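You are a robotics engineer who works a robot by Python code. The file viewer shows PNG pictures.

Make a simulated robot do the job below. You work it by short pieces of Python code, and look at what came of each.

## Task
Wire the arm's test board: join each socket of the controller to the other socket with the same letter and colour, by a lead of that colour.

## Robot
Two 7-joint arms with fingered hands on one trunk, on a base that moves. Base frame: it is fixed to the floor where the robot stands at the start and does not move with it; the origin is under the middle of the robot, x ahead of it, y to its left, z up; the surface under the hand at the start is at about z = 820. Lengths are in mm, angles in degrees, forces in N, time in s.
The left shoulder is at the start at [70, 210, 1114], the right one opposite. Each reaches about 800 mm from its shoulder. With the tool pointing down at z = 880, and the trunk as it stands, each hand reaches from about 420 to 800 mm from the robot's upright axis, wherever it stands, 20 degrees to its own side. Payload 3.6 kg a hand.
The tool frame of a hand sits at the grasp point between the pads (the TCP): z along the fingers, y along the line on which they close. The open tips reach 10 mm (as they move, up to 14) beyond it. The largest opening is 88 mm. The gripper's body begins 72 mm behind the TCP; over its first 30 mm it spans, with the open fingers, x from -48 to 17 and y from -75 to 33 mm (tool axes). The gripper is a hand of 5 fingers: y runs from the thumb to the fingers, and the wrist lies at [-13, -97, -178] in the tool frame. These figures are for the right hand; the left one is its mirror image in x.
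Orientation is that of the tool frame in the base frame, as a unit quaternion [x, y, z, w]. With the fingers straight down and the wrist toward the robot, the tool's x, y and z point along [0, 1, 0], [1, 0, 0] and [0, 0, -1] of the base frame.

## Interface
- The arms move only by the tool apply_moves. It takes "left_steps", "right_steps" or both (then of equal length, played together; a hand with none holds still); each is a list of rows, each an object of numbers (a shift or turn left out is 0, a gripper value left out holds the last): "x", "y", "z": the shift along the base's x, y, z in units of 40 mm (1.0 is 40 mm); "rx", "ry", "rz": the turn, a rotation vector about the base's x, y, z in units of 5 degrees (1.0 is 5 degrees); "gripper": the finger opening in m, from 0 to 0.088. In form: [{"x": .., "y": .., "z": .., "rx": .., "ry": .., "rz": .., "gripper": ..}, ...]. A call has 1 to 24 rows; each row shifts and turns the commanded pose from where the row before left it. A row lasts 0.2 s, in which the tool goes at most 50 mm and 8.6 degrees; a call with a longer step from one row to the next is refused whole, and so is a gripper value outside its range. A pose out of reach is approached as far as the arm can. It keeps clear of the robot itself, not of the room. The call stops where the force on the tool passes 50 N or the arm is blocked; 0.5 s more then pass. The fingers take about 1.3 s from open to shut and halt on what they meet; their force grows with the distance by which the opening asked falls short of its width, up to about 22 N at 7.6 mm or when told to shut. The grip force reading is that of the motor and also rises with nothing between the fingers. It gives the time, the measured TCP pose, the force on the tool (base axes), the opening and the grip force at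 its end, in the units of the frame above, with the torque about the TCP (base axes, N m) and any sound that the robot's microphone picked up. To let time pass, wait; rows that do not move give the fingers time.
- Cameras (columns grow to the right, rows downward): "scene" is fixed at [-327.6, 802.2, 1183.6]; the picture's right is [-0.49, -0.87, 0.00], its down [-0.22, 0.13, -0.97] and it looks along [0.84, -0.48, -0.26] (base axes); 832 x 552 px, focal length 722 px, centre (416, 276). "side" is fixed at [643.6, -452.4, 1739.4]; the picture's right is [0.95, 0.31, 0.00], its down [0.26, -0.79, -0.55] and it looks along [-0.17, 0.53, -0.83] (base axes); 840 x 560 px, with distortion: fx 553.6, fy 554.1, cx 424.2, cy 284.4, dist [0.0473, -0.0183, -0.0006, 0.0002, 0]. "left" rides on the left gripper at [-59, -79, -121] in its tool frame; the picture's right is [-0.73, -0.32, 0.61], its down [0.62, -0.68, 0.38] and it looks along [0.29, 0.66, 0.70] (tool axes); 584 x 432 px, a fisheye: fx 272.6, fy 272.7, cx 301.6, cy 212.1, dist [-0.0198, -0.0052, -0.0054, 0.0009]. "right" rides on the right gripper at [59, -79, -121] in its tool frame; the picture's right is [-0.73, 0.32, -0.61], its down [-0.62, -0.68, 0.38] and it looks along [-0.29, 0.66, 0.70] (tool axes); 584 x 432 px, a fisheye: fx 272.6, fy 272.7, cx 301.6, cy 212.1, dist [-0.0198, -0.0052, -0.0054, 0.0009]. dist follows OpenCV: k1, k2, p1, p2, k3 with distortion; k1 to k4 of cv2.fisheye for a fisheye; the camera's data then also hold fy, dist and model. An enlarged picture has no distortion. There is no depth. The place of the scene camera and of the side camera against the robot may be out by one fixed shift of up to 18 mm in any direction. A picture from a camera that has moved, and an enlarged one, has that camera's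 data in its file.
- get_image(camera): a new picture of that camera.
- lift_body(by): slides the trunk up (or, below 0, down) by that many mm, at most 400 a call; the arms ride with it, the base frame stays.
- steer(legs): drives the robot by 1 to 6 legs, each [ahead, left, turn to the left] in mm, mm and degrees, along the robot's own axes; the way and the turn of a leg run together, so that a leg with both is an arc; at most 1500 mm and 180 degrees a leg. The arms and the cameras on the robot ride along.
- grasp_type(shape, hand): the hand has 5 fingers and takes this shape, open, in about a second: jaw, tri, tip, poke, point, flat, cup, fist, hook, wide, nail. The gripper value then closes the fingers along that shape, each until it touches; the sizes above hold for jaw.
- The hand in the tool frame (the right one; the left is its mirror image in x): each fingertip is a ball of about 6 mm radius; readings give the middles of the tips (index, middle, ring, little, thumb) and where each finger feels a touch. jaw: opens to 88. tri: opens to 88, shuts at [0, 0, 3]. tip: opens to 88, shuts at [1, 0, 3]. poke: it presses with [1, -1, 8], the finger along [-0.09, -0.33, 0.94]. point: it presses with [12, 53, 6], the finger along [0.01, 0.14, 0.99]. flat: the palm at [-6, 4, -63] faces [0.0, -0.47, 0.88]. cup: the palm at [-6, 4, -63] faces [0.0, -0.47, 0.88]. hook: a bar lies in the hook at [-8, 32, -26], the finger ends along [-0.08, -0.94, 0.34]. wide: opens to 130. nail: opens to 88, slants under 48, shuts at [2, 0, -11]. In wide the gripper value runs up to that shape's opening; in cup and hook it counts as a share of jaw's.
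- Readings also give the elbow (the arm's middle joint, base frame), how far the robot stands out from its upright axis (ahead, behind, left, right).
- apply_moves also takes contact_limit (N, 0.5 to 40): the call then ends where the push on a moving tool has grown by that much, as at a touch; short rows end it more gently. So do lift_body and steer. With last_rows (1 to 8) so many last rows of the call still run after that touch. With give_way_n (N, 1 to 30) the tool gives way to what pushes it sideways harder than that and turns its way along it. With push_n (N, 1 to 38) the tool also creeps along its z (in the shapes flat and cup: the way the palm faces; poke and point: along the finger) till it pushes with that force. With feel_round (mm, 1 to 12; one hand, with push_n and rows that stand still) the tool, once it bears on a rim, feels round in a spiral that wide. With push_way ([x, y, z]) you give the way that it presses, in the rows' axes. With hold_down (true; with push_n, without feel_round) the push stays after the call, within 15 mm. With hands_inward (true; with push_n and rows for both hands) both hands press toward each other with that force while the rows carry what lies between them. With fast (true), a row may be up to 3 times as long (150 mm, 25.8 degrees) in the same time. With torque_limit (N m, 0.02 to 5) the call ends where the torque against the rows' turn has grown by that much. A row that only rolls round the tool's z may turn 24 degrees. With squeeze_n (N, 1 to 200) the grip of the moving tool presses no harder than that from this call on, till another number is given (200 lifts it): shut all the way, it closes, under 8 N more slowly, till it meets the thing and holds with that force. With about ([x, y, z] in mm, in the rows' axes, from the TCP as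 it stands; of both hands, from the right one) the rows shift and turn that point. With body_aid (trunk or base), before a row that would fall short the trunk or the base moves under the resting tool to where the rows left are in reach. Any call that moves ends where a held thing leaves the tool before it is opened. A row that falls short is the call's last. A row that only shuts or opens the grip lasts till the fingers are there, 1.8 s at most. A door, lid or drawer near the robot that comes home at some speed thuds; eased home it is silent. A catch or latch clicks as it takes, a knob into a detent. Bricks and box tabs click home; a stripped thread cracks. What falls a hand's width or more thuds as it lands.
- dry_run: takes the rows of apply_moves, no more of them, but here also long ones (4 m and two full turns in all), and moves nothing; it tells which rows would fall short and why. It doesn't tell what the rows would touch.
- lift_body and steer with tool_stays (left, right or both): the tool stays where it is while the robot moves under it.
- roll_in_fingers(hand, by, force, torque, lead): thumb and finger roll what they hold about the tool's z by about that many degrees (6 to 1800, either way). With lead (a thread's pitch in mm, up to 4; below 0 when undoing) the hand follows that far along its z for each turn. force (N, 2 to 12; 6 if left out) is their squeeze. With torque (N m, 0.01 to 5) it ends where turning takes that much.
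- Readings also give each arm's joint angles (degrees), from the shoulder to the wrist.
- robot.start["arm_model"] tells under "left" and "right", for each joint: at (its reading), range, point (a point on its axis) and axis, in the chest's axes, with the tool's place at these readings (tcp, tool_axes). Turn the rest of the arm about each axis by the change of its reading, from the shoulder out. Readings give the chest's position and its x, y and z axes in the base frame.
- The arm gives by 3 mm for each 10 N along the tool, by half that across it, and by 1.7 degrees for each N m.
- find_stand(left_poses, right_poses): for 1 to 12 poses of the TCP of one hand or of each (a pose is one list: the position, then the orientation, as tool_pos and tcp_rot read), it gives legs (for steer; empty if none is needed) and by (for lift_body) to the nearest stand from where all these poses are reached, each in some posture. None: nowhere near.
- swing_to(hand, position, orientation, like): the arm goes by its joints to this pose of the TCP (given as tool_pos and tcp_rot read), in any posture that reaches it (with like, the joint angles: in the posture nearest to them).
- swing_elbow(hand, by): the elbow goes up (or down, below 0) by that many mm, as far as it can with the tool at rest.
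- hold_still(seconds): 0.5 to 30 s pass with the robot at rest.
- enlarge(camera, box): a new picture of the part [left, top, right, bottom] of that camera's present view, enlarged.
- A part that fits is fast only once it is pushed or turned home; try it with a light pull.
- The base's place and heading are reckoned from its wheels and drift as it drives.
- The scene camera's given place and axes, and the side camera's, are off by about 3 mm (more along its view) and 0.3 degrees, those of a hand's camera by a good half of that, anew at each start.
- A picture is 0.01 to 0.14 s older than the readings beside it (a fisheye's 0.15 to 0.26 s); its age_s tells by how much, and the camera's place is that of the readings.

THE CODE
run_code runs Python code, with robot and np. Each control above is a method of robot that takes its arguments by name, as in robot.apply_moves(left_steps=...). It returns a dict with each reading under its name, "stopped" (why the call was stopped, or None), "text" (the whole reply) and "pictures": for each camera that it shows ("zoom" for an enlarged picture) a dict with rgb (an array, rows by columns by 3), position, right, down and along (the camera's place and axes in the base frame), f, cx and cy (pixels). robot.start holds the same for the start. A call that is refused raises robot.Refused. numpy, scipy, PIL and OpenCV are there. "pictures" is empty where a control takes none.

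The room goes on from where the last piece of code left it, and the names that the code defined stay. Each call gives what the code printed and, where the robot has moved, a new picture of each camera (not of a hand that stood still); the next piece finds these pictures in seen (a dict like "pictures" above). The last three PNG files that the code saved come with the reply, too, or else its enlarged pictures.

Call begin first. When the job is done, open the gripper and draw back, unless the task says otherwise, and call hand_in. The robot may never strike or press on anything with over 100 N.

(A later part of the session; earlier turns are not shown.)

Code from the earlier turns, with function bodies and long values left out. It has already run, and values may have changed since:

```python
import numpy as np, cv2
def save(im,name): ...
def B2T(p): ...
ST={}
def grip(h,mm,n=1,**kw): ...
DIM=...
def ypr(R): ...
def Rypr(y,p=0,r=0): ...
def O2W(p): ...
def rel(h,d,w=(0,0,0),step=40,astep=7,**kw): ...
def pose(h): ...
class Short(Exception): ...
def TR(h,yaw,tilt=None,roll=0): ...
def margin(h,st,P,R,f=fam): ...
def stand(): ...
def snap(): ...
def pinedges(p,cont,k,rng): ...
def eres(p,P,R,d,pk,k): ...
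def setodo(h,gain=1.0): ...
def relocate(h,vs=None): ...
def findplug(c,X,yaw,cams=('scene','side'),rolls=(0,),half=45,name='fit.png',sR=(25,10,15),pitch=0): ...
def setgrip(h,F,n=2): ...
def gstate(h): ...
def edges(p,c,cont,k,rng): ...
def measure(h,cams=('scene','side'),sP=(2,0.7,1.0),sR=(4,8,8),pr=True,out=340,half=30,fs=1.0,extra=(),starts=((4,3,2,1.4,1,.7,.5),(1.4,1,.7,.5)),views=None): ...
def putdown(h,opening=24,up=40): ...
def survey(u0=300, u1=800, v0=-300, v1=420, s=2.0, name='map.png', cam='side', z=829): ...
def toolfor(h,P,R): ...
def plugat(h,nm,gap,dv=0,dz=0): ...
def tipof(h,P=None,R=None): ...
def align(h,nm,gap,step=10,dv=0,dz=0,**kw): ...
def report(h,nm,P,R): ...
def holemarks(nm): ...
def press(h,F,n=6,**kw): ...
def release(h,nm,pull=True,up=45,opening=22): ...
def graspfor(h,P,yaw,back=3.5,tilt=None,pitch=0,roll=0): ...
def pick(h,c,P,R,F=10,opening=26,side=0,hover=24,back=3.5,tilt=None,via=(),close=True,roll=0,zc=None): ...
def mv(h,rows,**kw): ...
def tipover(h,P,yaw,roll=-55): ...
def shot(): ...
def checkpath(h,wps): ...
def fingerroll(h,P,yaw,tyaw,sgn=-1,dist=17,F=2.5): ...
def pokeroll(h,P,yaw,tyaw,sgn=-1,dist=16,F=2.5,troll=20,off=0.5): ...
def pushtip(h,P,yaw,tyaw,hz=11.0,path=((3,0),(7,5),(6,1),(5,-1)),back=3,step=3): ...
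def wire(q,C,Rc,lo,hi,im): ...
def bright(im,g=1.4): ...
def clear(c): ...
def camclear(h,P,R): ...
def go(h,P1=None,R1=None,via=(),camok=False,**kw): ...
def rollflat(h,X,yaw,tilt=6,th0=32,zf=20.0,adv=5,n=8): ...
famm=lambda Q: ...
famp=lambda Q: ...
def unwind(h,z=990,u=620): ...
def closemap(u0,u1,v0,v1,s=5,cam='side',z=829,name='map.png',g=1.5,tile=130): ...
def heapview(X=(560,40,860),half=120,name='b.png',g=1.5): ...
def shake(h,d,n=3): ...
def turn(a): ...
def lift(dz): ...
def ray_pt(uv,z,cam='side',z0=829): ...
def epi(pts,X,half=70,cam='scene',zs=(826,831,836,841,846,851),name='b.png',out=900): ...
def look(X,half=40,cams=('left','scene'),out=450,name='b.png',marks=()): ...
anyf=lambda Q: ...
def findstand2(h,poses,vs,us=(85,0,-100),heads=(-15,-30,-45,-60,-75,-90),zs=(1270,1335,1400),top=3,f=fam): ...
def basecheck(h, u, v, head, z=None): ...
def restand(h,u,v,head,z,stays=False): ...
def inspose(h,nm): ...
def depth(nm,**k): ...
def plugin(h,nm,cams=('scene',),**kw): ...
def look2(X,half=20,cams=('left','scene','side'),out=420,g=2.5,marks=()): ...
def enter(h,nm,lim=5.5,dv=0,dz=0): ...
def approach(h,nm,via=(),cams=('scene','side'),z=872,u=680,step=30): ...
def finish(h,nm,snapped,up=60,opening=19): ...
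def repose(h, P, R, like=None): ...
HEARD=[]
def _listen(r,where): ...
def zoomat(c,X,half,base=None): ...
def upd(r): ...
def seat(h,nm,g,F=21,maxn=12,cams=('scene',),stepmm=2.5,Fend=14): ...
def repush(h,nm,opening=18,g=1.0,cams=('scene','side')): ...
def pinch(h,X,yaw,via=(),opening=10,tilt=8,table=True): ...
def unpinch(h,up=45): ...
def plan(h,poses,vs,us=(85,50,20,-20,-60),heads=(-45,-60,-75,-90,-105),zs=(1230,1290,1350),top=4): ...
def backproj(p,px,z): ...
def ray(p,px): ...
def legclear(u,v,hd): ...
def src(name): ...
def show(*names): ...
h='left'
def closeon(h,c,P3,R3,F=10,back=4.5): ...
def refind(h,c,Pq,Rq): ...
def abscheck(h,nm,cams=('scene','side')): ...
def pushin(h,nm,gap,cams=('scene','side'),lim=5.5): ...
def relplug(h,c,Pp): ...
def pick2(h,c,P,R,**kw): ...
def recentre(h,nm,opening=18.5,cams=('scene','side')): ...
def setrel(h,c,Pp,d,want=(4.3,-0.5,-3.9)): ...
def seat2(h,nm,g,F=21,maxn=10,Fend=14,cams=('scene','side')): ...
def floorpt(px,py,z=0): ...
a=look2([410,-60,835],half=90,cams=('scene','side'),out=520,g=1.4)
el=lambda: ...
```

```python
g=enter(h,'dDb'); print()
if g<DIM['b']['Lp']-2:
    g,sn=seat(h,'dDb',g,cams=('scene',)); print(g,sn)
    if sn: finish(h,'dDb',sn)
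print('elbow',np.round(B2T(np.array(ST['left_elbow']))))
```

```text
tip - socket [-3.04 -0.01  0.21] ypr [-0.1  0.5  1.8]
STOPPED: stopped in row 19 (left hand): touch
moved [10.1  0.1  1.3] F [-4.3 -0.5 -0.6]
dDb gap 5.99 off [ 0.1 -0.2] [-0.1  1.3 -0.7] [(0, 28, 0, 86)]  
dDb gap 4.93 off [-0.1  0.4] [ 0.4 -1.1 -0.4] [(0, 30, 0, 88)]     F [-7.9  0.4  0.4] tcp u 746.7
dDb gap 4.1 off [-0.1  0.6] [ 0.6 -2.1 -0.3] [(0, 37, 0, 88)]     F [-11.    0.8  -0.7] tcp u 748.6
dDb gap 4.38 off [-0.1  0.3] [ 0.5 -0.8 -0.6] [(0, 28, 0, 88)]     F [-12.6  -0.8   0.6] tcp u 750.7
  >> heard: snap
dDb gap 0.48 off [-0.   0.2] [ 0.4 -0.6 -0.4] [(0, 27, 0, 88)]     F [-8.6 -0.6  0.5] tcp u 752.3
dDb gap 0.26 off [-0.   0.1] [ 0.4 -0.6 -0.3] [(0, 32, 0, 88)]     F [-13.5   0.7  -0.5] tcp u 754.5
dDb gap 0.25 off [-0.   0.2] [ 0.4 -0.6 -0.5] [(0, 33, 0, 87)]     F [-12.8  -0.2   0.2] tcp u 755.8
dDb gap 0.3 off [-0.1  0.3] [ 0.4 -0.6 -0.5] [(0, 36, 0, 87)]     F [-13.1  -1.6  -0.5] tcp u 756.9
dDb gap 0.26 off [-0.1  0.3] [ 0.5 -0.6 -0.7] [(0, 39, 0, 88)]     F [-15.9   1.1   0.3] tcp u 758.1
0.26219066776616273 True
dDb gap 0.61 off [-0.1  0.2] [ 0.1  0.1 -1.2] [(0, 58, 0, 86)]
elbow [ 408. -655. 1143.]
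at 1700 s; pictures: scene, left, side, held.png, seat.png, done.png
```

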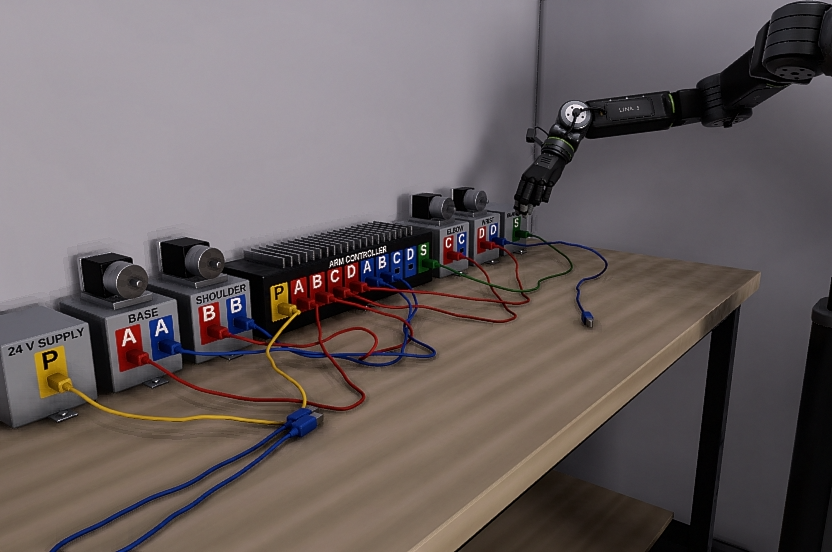

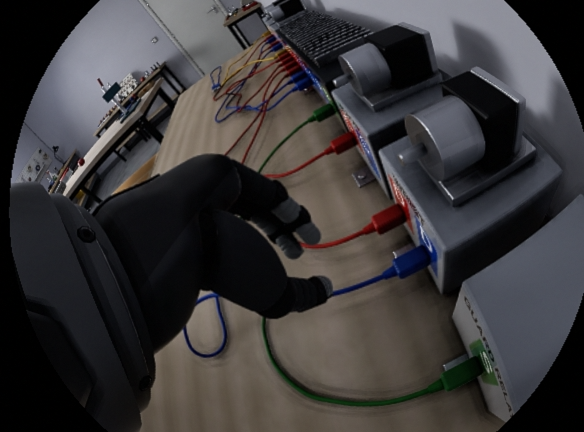

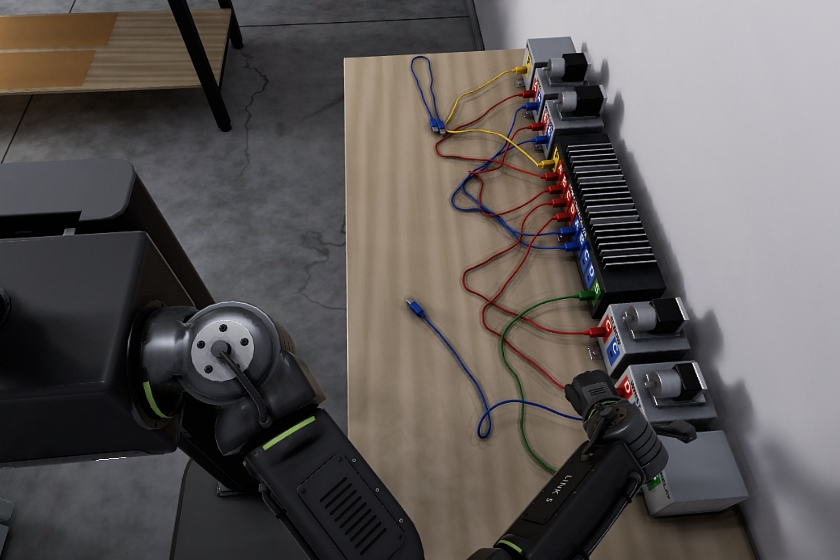

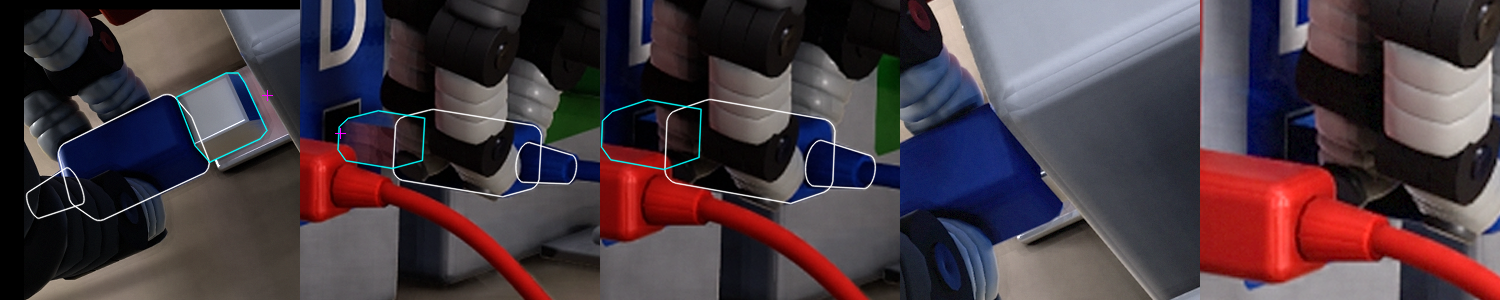

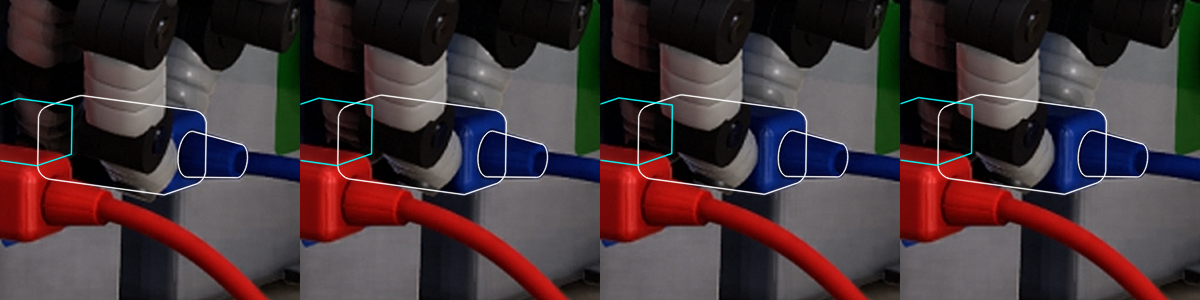

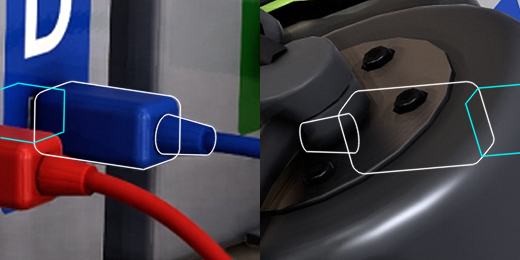

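```python
show('rollflat')
go(h,[660,-300,990],TR(h,0),via=[([690,-370,960],TR(h,0))],q=True)
print('elbow',np.round(B2T(np.array(ST['left_elbow']))),np.round(ST['left_joint angles']))
Pq,Rq,inf=findplug('b',[438,-132],132,rolls=(90,),cams=('scene','side'),sR=(15,4,4))
m=closemap(380,780,-450,-50,s=2.2)
```

```text
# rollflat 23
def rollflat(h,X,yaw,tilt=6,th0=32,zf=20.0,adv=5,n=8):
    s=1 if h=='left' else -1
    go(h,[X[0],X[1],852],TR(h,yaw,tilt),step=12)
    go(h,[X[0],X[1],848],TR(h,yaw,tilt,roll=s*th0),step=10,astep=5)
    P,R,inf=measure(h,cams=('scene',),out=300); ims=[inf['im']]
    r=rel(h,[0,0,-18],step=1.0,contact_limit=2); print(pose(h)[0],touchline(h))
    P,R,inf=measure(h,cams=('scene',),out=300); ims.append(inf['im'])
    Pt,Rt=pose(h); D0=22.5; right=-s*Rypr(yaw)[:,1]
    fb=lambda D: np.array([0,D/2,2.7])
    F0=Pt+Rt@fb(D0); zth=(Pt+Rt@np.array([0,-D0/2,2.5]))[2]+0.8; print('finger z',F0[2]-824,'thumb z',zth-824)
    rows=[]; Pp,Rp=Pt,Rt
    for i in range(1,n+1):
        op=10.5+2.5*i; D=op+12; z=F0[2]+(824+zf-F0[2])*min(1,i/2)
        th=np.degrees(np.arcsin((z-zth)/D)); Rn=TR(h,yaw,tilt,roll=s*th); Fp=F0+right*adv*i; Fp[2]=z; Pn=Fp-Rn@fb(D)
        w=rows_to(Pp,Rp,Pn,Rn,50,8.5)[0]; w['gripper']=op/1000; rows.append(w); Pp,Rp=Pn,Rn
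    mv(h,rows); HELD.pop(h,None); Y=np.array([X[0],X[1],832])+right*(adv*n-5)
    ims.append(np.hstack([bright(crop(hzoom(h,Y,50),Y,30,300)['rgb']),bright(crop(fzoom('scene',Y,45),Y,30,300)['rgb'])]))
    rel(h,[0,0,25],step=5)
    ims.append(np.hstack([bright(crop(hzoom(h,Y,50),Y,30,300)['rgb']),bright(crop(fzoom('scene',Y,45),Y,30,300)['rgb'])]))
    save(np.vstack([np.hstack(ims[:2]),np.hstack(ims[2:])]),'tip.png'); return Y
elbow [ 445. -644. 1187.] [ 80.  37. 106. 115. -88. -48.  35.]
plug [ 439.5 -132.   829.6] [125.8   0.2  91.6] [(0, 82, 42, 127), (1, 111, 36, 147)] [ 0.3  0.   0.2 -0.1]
at 1701 s; pictures: scene, left, side, fit.png, map.png
```

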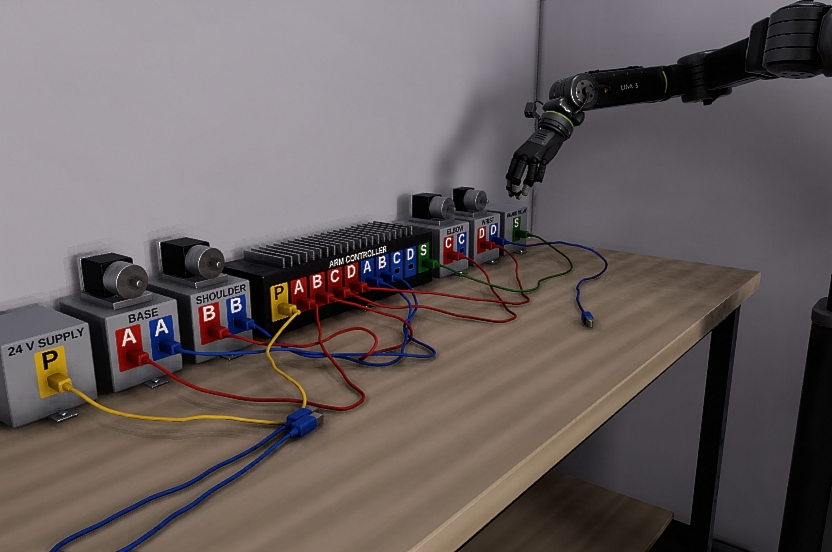

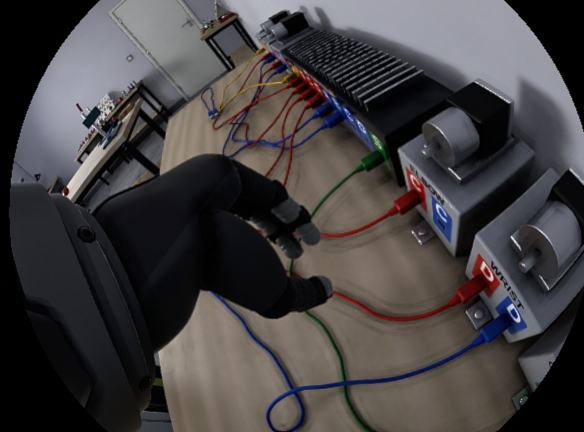

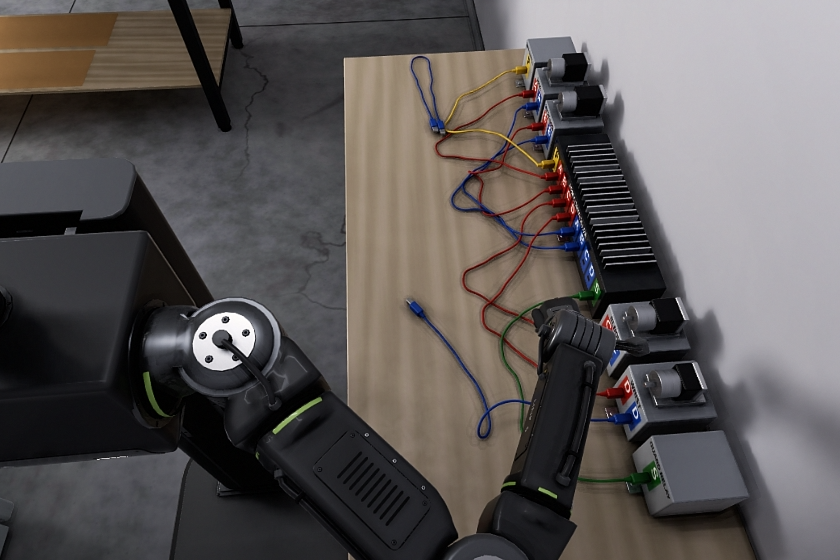

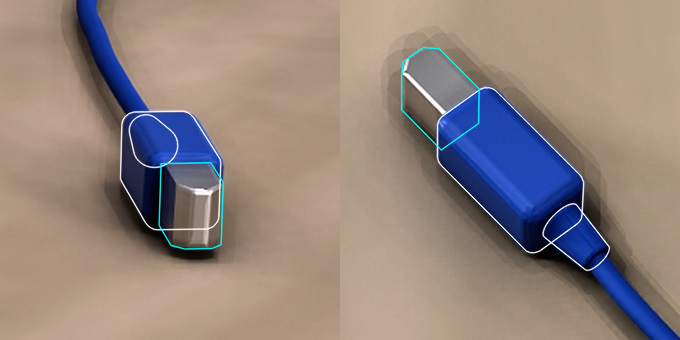

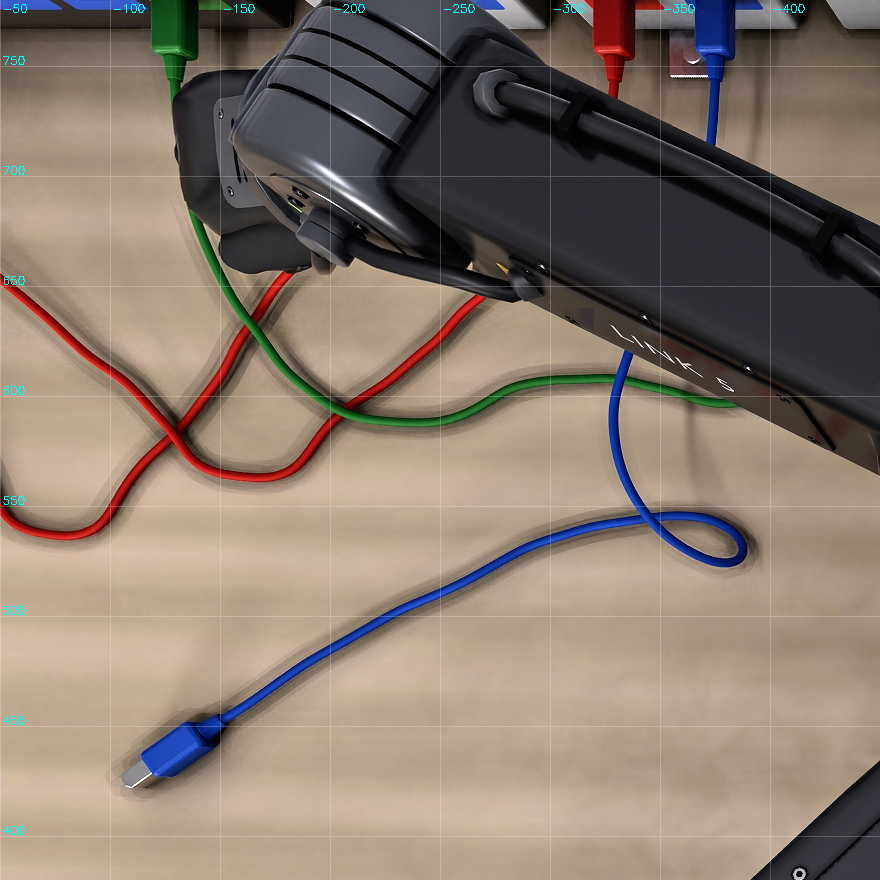

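```python
G,RG=graspfor(h,Pq,ypr(Rq)[0],back=4.5)
poses=[(G,RG),(np.array([450,-135,848.]),TR(h,70,6,roll=32)),(np.array([470,-140,838.]),TR(h,70,6,roll=20)),graspfor(h,np.array([480,-145,830.]),70)]
print(plan(h,poses,vs=(-345,-280,-200),us=(60,20,-20,-60),heads=(-60,-75,-90),zs=(1230,1290),top=8))
```

```text
[(10.1, 60, -345, -60, 1230), (8.0, 60, -280, -60, 1230), (7.9, 20, -345, -60, 1230), (7.1, 60, -280, -75, 1230), (6.0, 60, -345, -75, 1230), (5.6, 60, -345, -60, 1290), (5.3, 60, -200, -75, 1230), (5.0, 20, -280, -75, 1230)]
(60, -345, -60, 1230)
at 1701 s; pictures: none, as the robot has not moved
```

```python
for st in [(50,-280,-75,1235),(60,-330,-65,1235),(0,-280,-75,1235),(-60,-280,-80,1235),(-120,-280,-85,1235)]:
    print(st,'pick',round(margin(h,st,G,RG)[0]),[ (y,[round(margin(h,st,np.array([450,-135,z]),TR(h,y,6,roll=r))[0]) for z,r in [(848,32),(838,32),(838,15),(835,0)]]) for y in (110,90,70,45,20)])
print(margin(h,(50,-280,-75,1235),G,RG))
```

```text
(50, -280, -75, 1235) pick 34 [(110, [-13, -14, 22, 35]), (90, [-3, -4, 28, 31]), (70, [5, 5, 27, 26]), (45, [16, 15, 21, 18]), (20, [15, 15, 18, 12])]
(60, -330, -65, 1235) pick 31 [(110, [-8, -9, 25, 31]), (90, [1, 0, 26, 30]), (70, [9, 9, 23, 25]), (45, [18, 18, 20, 18]), (20, [13, 12, 15, 11])]
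(0, -280, -75, 1235) pick 29 [(110, [-20, -22, 12, 32]), (90, [-8, -10, 22, 31]), (70, [3, 2, 24, 29]), (45, [15, 15, 22, 26]), (20, [21, 20, 21, 19])]
(-60, -280, -80, 1235) pick 12 [(110, [-42, -40, -15, 18]), (90, [-24, -25, -2, 30]), (70, [-7, -8, 19, 31]), (45, [11, 10, 24, 29]), (20, [24, 23, 24, 29])]
(-120, -280, -85, 1235) pick -19 [(110, [-50, -50, -40, -15]), (90, [-50, -50, -22, -3]), (70, [-28, -40, -5, 22]), (45, [2, 1, 12, 35]), (20, [21, 20, 29, 33])]
(np.float64(33.55728241223588), array([127.35,  74.74, 113.44, 107.56,  43.36,  47.  , -24.25]))
at 1701 s; pictures: none, as the robot has not moved
```

```python
go(h,[600,-290,1020],TR(h,0),q=True)
restand(h,35,-280,-75,1235)
print(np.round(ST['left_joint angles']))
Pm=np.array([520,-130,1000.]); Rm=TR(h,60)
m,q=margin(h,stand(),Pm,Rm); print(m,q)
repose(h,Pm,Rm,like=np.array([135,50,100,115,15,35,-40.]))
print(np.round(ST['left_joint angles']),pose(h)[0].round())
```

```text
drive None [  35.2 -282.7  -75.1]
stand [  35. -283.  -75. 1242.] hand [ 568.  -83. 1020.]
[ 83.  33. 101. 129. -82. -50.  21.]
21.654599614003544 [146.31  40.54  99.92 122.35  -8.38  35.96 -30.16]
repose to [135.  50. 100. 115.  15.  35. -40.] margin 22
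swing left None [ 520.6 -131.6  999.6] [136  39 101 123   8  35 -46]
[136.  39. 101. 123.   8.  35. -46.] [ 521. -132. 1000.]
at 1707 s; pictures: scene, right, left, side
```

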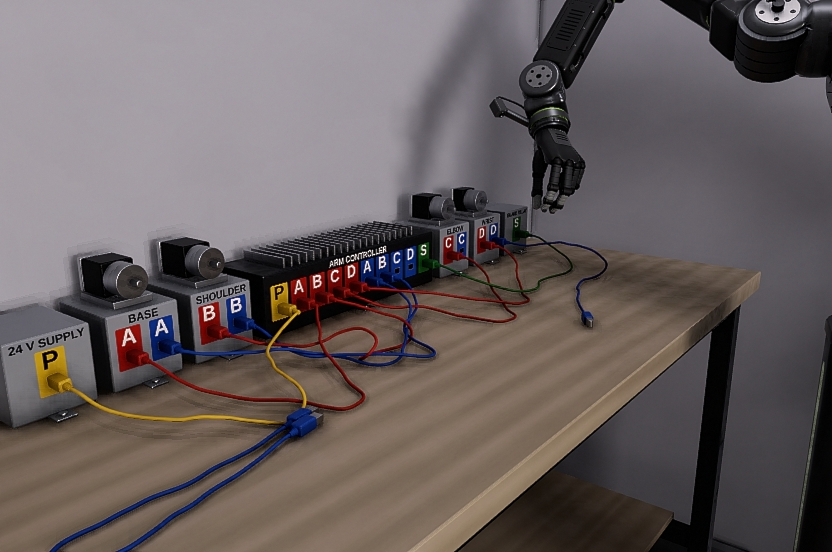

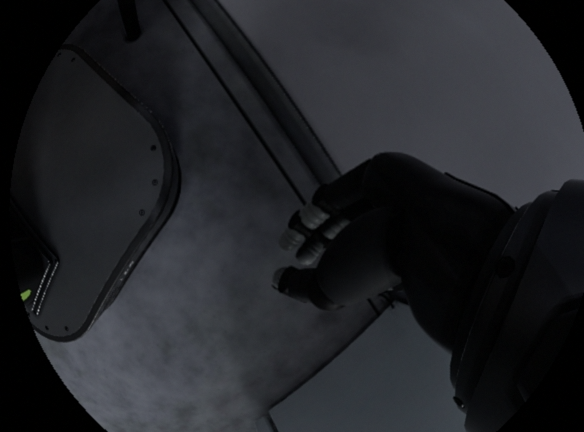

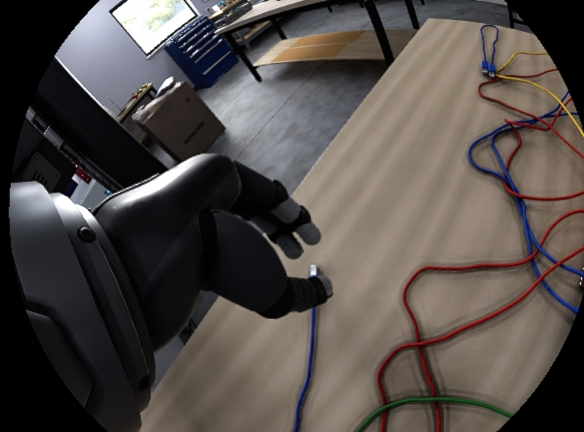

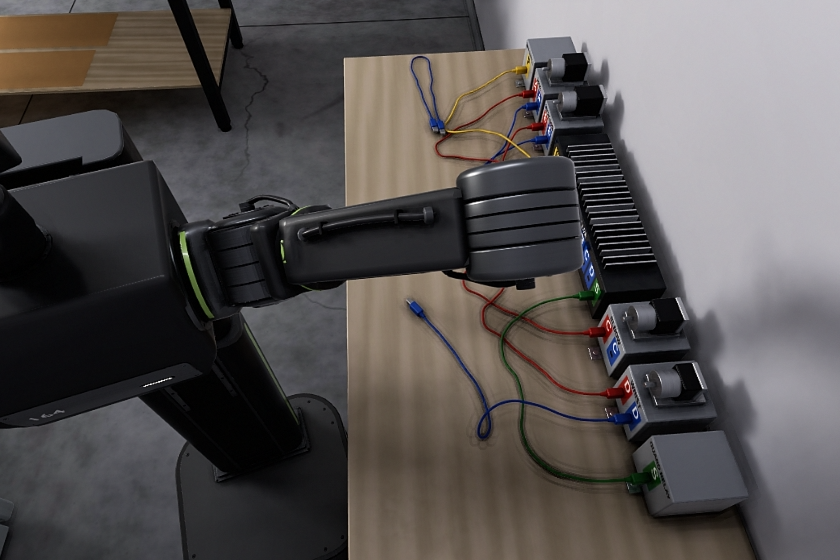

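```python
DB0=dict(DIM['b'])
def bside(on):
    DIM['b'].update(DB0)
    if on: DIM['b'].update(W=DB0['H'],H=DB0['W'],pw=DB0['ph'],ph=DB0['pw'])
bside(True)
try:
    Rq0=Rypr(ypr(Rq)[0]); Pq0=np.array([Pq[0],Pq[1],831.3])
    grip(h,25)
    go(h,G+[0,0,45],RG,via=[([460,-135,930],TR(h,105))],q=True)
    P2,R2=refind(h,'b',Pq0,Rq0)
    print(np.round(ST['left_joint angles']))
    pick2(h,'b',P2,R2,F=10,opening=25,back=3.5,zc=831.3)
finally:
    pass
```

```text
refind [ 0.4 -3.9  0. ] [125.5  -0.7  -0. ] [(0, 72, 27, 103)]
[142.  70.  97. 111.  40.  50. -24.]
hover fit [ 0.5  0.1 -0.1] [125.   -1.5   2.6] [(0, 69, 39, 111)]
STOPPED: stopped in row 7 (left hand): touch
touch z 837.6 ['left_touch: [-, [9.7, 16.5, 9.7], -, -, -]']
low fit [-0.3 -0.4  0.6] [(0, 85, 41, 145)]
t 1717.1 w 11.4 F 6.9 [[-7.1, 10.0, 3.0], [7.4, 9.8, 3.2], [-0.5, -12.9, 2.1]] ['[[-7.3, 5.8, 3.0], [8.2, 5.4, 4.2], -, -, [0.3, -8.3, 2.1]]']
at 1717 s; pictures: scene, left, side, b.png, fit.png
```

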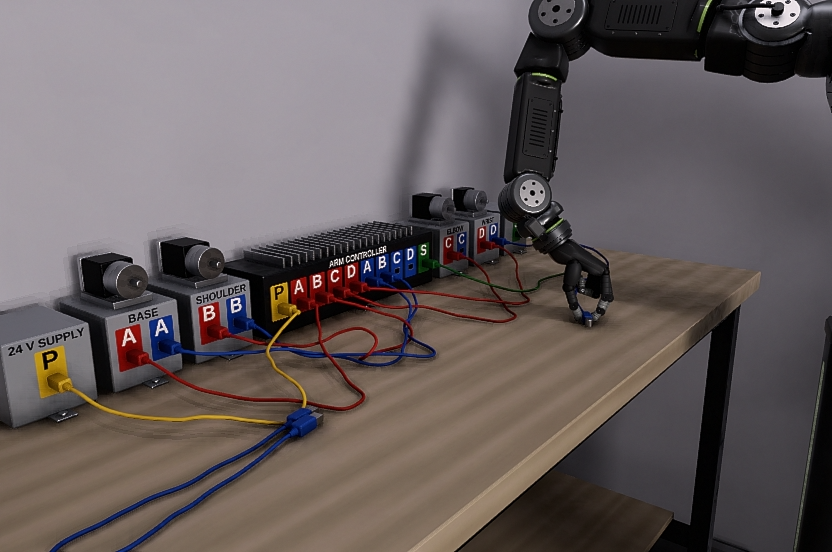

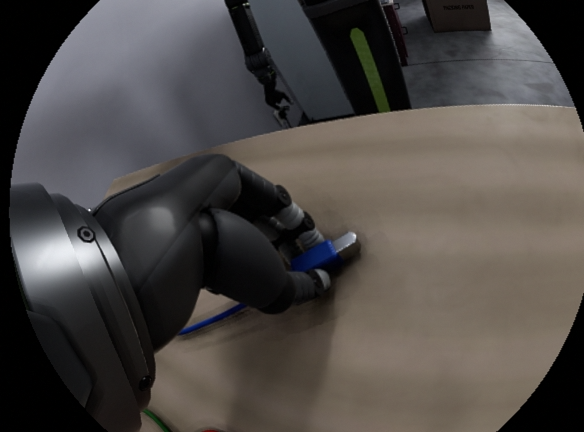

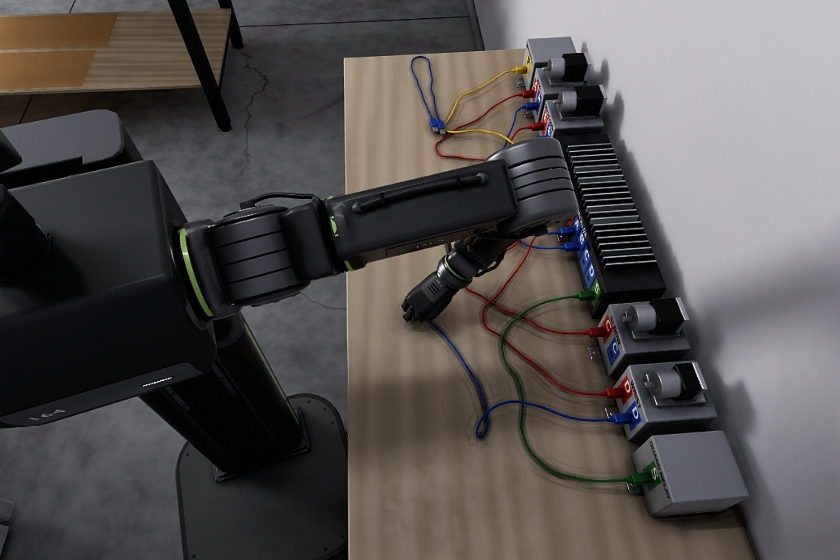

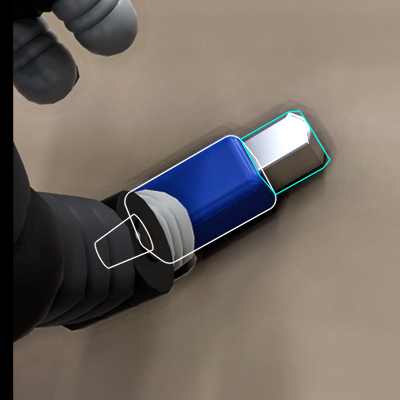

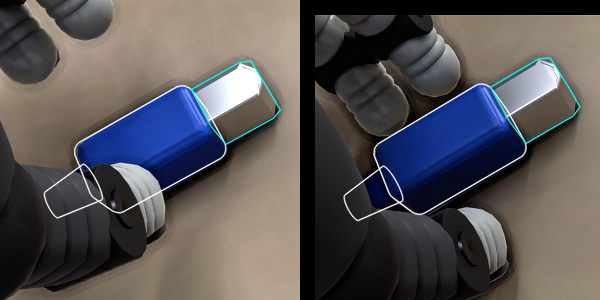

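```python
setgrip(h,10); rel(h,[0,0,18],step=6)
go(h,[445,-135,856],TR(h,50,6),via=[([442,-135,858],TR(h,90,9))],step=12,astep=6,q=True)
gstate(h); print(np.round(ST['left_joint angles']))
Y=rollflat(h,[445,-135],50)
bside(False)
print(Y)
```

```text
STOPPED: stopped in row 11 (left hand): the held thing left the tool
go left [ 443.3 -133.9  856.4] err [ 1.7 -1.1 -0.4] [ -1.4   0.6 -24.1] q [131  65 118 119   6  21 -29] F [ 0.5 -0.9  0.2]
t 1721.3 w 0.0 F 0.9 [[-8.2, 5.1, 3.6], [7.7, 4.8, 2.4], [-0.7, -6.6, 3.4]] []
[131.  65. 118. 119.   6.  21. -29.]
go left [ 444.9 -135.5  852.9] err [ 0.1  0.5 -0.9] [-0.   0.1 -0.1] q [116  59 131 125  -6   6 -31] F [-0.2 -0.6 -0.1]
go left [ 444.8 -135.7  848.2] err [ 0.2  0.7 -0.2] [-0.  -0.  -0.1] q [ 74  33 147 102  25  51 -48] F [-0.4  0.7  2.1]
held [ 444.7 -132.2  843.6] [54.5 -7.  35.6] | in hand [ 3.1 -0.5 -4.8] [ 0.  -2.2  3.3] [] sd [2.  0.7 1.  4.  8.  8. ] [0. 0.]
STOPPED: stopped in row 2 (left hand): touch
[ 445.13 -134.9   848.86] []
held [ 445.  -131.4  844.2] [54.7 -7.  35.6] | in hand [ 3.1 -0.5 -4.8] [ 0.  -2.2  3.3] [] sd [2.  0.7 1.  4.  8.  8. ] [0. 0.]
finger z 28.55652367686605 thumb z 17.576821722857858
[ 471.81 -157.5   832.  ]
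at 1732 s; pictures: scene, left, side, tip.png
```

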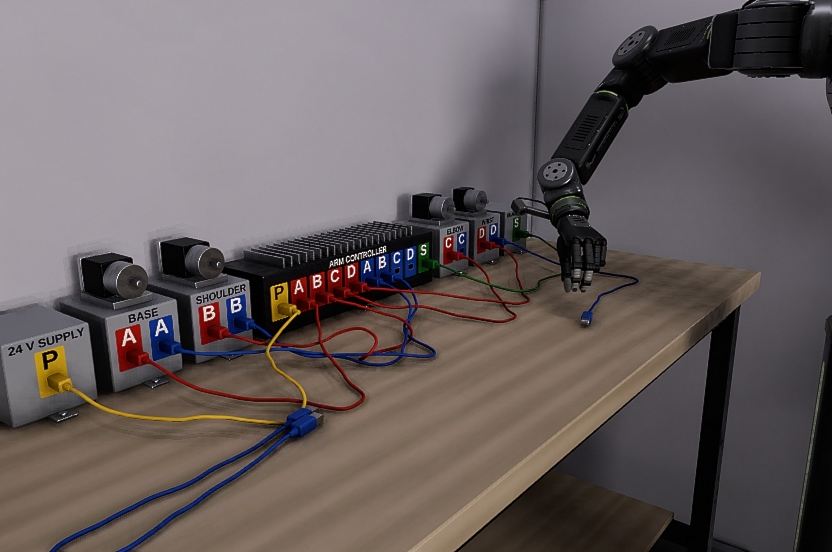

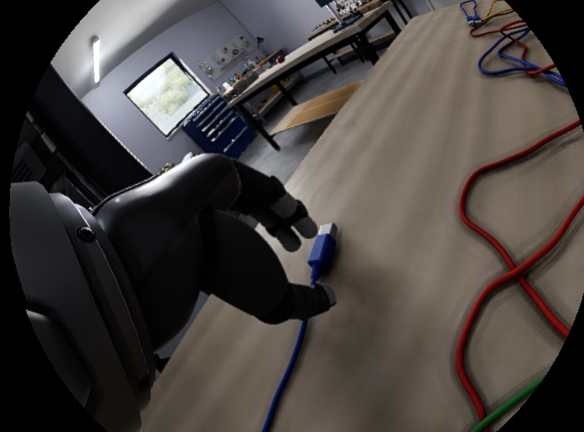

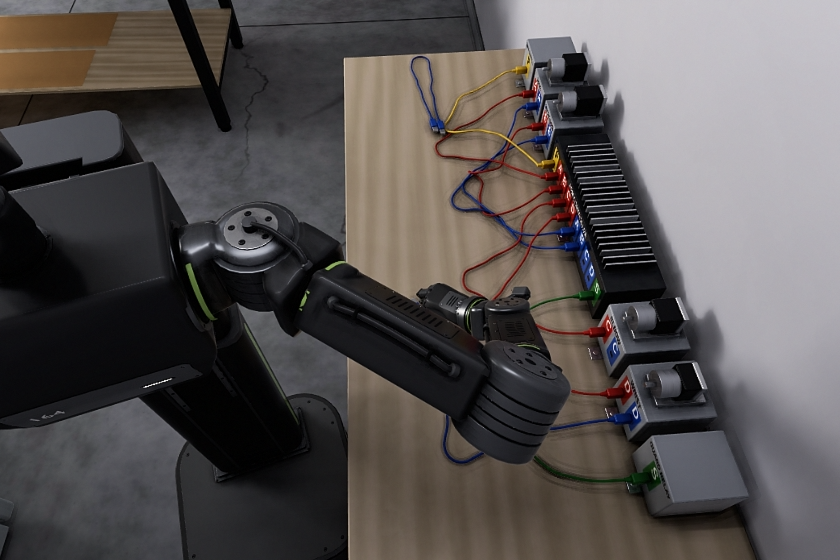

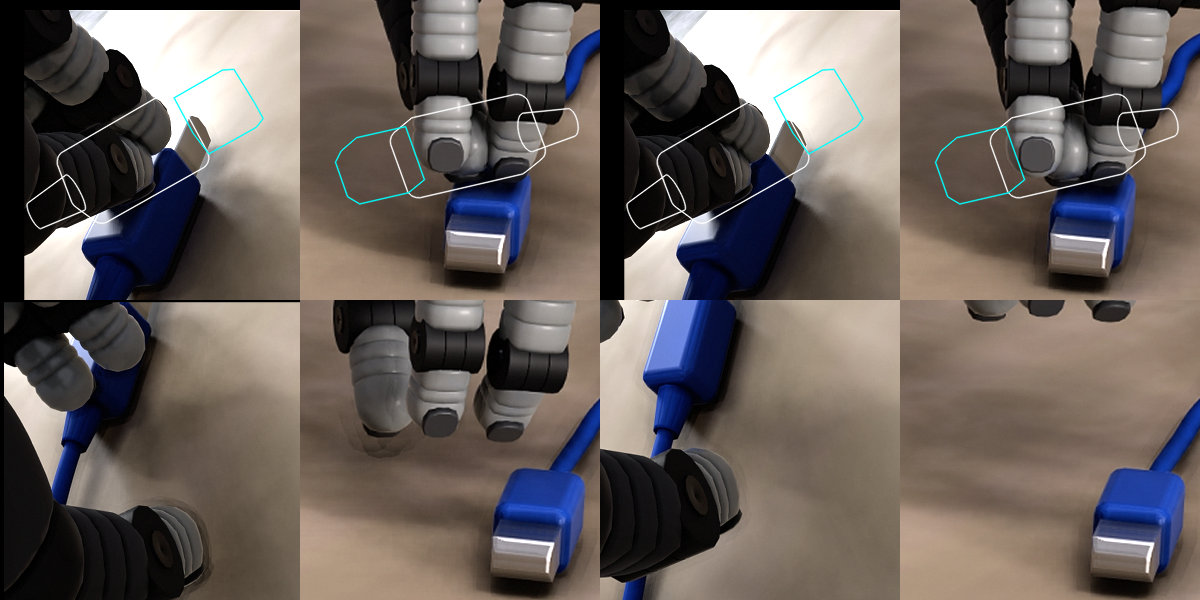

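```python
print(HEARD[-2:], DIM['b'])
go(h,[470,-150,930],TR(h,70),via=[([470,-155,890],TR(h,50,8,roll=5))],q=True)
Pq,Rq,inf=findplug('b',[443,-133],108,rolls=(0,),cams=('scene','left'),sR=(20,4,4))
G,RG=graspfor(h,Pq,ypr(Rq)[0],back=4.5); print(margin(h,stand(),G,RG),np.round(ST['left_joint angles']))
```

```text
[(1615.8, 'move', 'heard: snap'), (1688.4, 'move', 'heard: snap')] {'L': 27.4, 'W': 14.6, 'H': 13.2, 'r': 2.5, 'Lp': 13, 'pw': 11.5, 'ph': 8.7}
plug [ 440.4 -137.6  829.6] [108.2  -0.    0.3] [(0, 109, 48, 120), (1, 77, 46, 130)] [ 2.4 -0.8  1.3  0.2]
(np.float64(33.18980739219346), array([135.05,  73.6 , 113.81, 107.46,  23.21,  37.12, -17.12])) [114.  42. 117. 126.  42.  33. -61.]
at 1733 s; pictures: scene, left, side, fit.png
```

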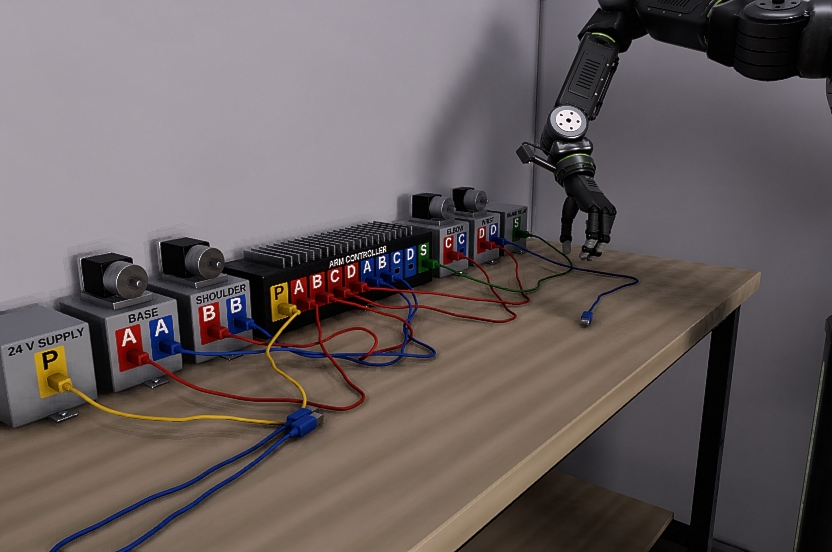

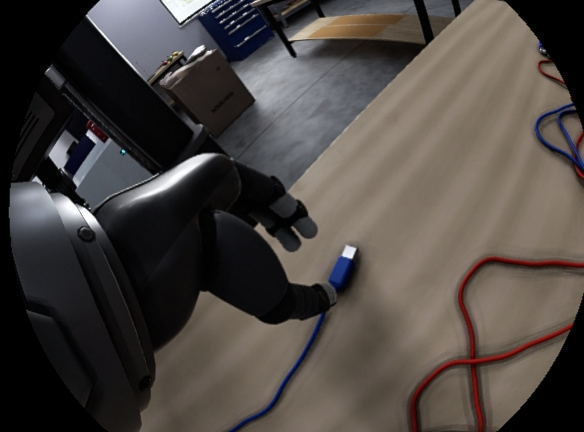

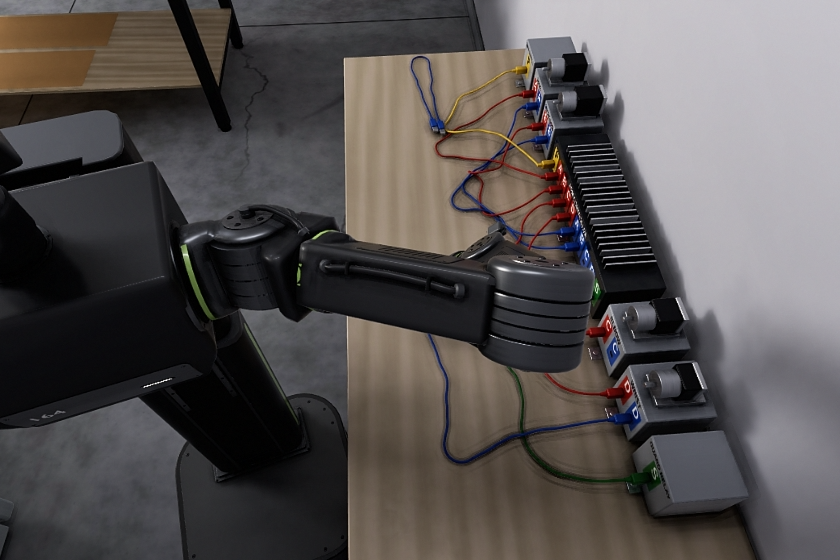

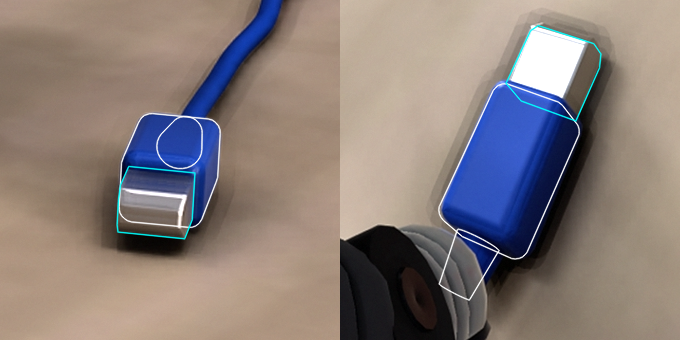

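```python
def held_ok(h):
    if ST[h+'_gripper_width']<3 if ST[h+'_gripper_width']>1 or True else False: pass
    t=np.array(ST[h+'_fingertips']); w=(t[0,1]+t[1,1])/2-t[4,1]
    if w<18.5: raise Short('plug lost, tip distance %.1f'%w)
pick2(h,'b',Pq,Rq,F=10,opening=25,back=4.0,via=[([450,-140,900],TR(h,100))])
rel(h,[0,0,22],step=6); held_ok(h)
r=go(h,[480,-135,880],TR(h,70),step=10,astep=5,q=True); held_ok(h); gstate(h)
r=go(h,[560,-125,925],TR(h,30),step=12,astep=5,q=True); held_ok(h); gstate(h)
print(np.round(ST['left_joint angles']))
```

```text
hover fit [-0.3  0.2 -0. ] [108.2  -0.7   0.1] [(0, 83, 38, 125)]
STOPPED: stopped in row 7 (left hand): touch
touch z 837.9 ['left_touch: [-, [11.3, 15.7, 9.9], -, -, -]']
low fit [ 0.8 -0.1  0.6] [(0, 89, 45, 134)]
t 1742.0 w 9.6 F 10.3 [[-8.0, 9.6, 3.9], [6.6, 10.6, 2.8], [-0.4, -11.8, 2.0]] ['[[-8.2, 6.8, 3.4], [6.5, 7.1, 3.2], -, -, [0.2, -7.7, 2.7]]']
t 1745.5 w 8.9 F 9.9 [[-8.4, 9.0, 2.5], [7.0, 9.2, 2.2], [-1.7, -10.1, 2.1]] ['[[-7.6, 6.5, 2.6], [7.4, 5.8, 1.9], -, -, [-1.1, -9.0, 1.8]]']
t 1748.2 w 9.0 F 10.3 [[-6.5, 9.4, 2.2], [8.8, 8.8, 2.8], [-1.7, -10.1, 2.1]] ['[[-7.1, 5.9, 3.1], [7.7, 5.0, 3.5], -, -, [-1.2, -9.5, 2.0]]']
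[117.  44. 118. 122.  24.  10. -74.]
at 1748 s; pictures: scene, left, side, fit.png
```

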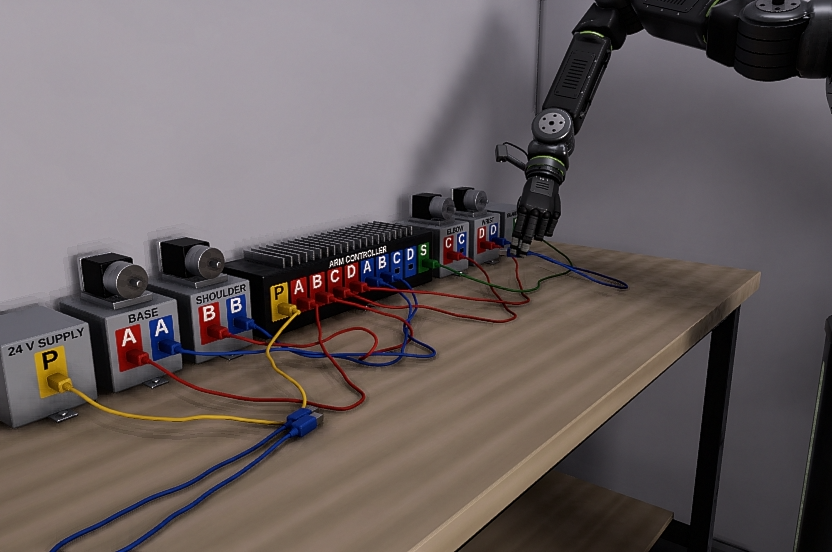

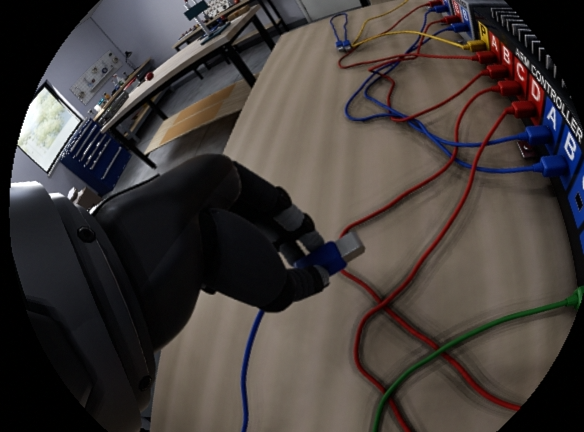

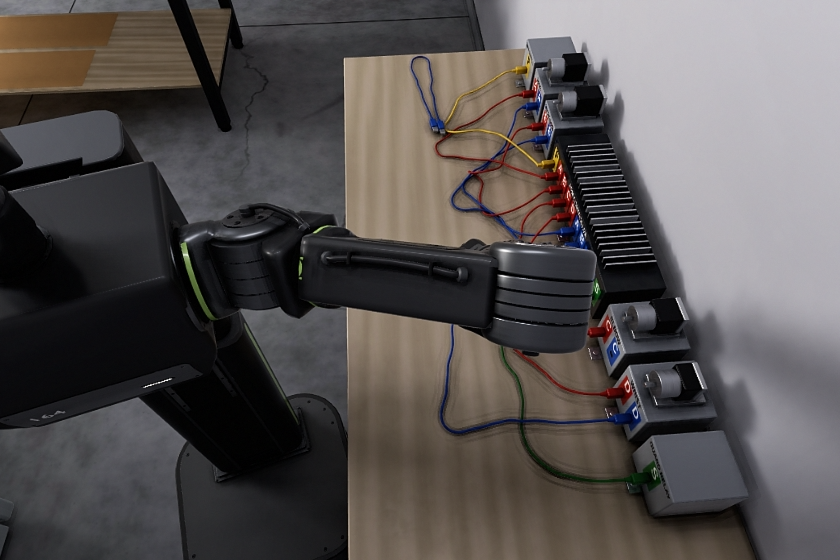

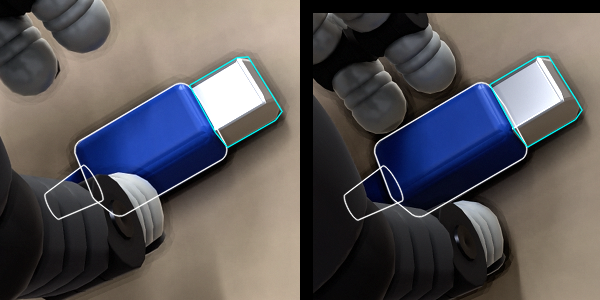

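```python
print([round(margin(h,stand(),P,R)[0]) for P,R in inspose(h,'cDb')])
r=go(h,[665,-115,915],TR(h,0),step=12,astep=5,q=True); held_ok(h)
relocate(h)
approach(h,'cDb',z=884,step=10,cams=('scene',))
```

```text
[31, 31]
locate [ 0.45  1.15 -2.33  0.08  0.16  0.46] {'n': 160, 'tot': 332, 'med': 0.04, 'labs': ['cAb', 'cBb', 'cCb', 'cDb', 'cDr', 'cS', 'dCb', 'dCr'], 'sd': array([0.08, 0.13, 0.16, 0.07, 0.08, 0.03])}
locate [ 0.   -0.14  2.13 -0.06  0.14 -0.16] {'n': 140, 'tot': 296, 'med': 0.037, 'labs': ['cAb', 'cBb', 'cCb', 'cDb', 'cDr', 'cS', 'dCb', 'dCr'], 'sd': array([0.06, 0.11, 0.16, 0.08, 0.09, 0.03])}
held [ 683.9 -115.   879. ] [-2.9  1.7 -2.7] | in hand [ 4.1 -2.  -7.2] [-2.7  1.8 -2.5] [(0, 71, 36, 112), (1, 74, 34, 135)] sd [0.1 0.4 0.6 1.4 0.2 0.3] [-0.3 -0.7]
locate [-0.6   0.54  2.86  0.03 -0.07  0.21] {'n': 34, 'tot': 182, 'med': 0.07, 'labs': ['cAb', 'cBb', 'cBr', 'cCb', 'dCr'], 'sd': array([0.09, 0.14, 0.63, 0.2 , 0.21, 0.04])}
held [ 709.2 -111.4  866.1] [ 0.2 -0.2  0.6] | in hand [ 4.1 -1.4 -8. ] [-2.8  1.6 -2. ] [(0, 85, 51, 114), (1, 88, 46, 139)] sd [0.1 0.3 0.5 1.1 0.2 0.3] [-0.2 -2.1]
   tip - socket [-32.56   1.43   1.98] ypr [ 0.2 -0.2  0.6]
q [100  53 129  92  12  10 -81] F [-0.3 -0.1 -0.5]
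at 1754 s; pictures: scene, left, side, appr.png
```

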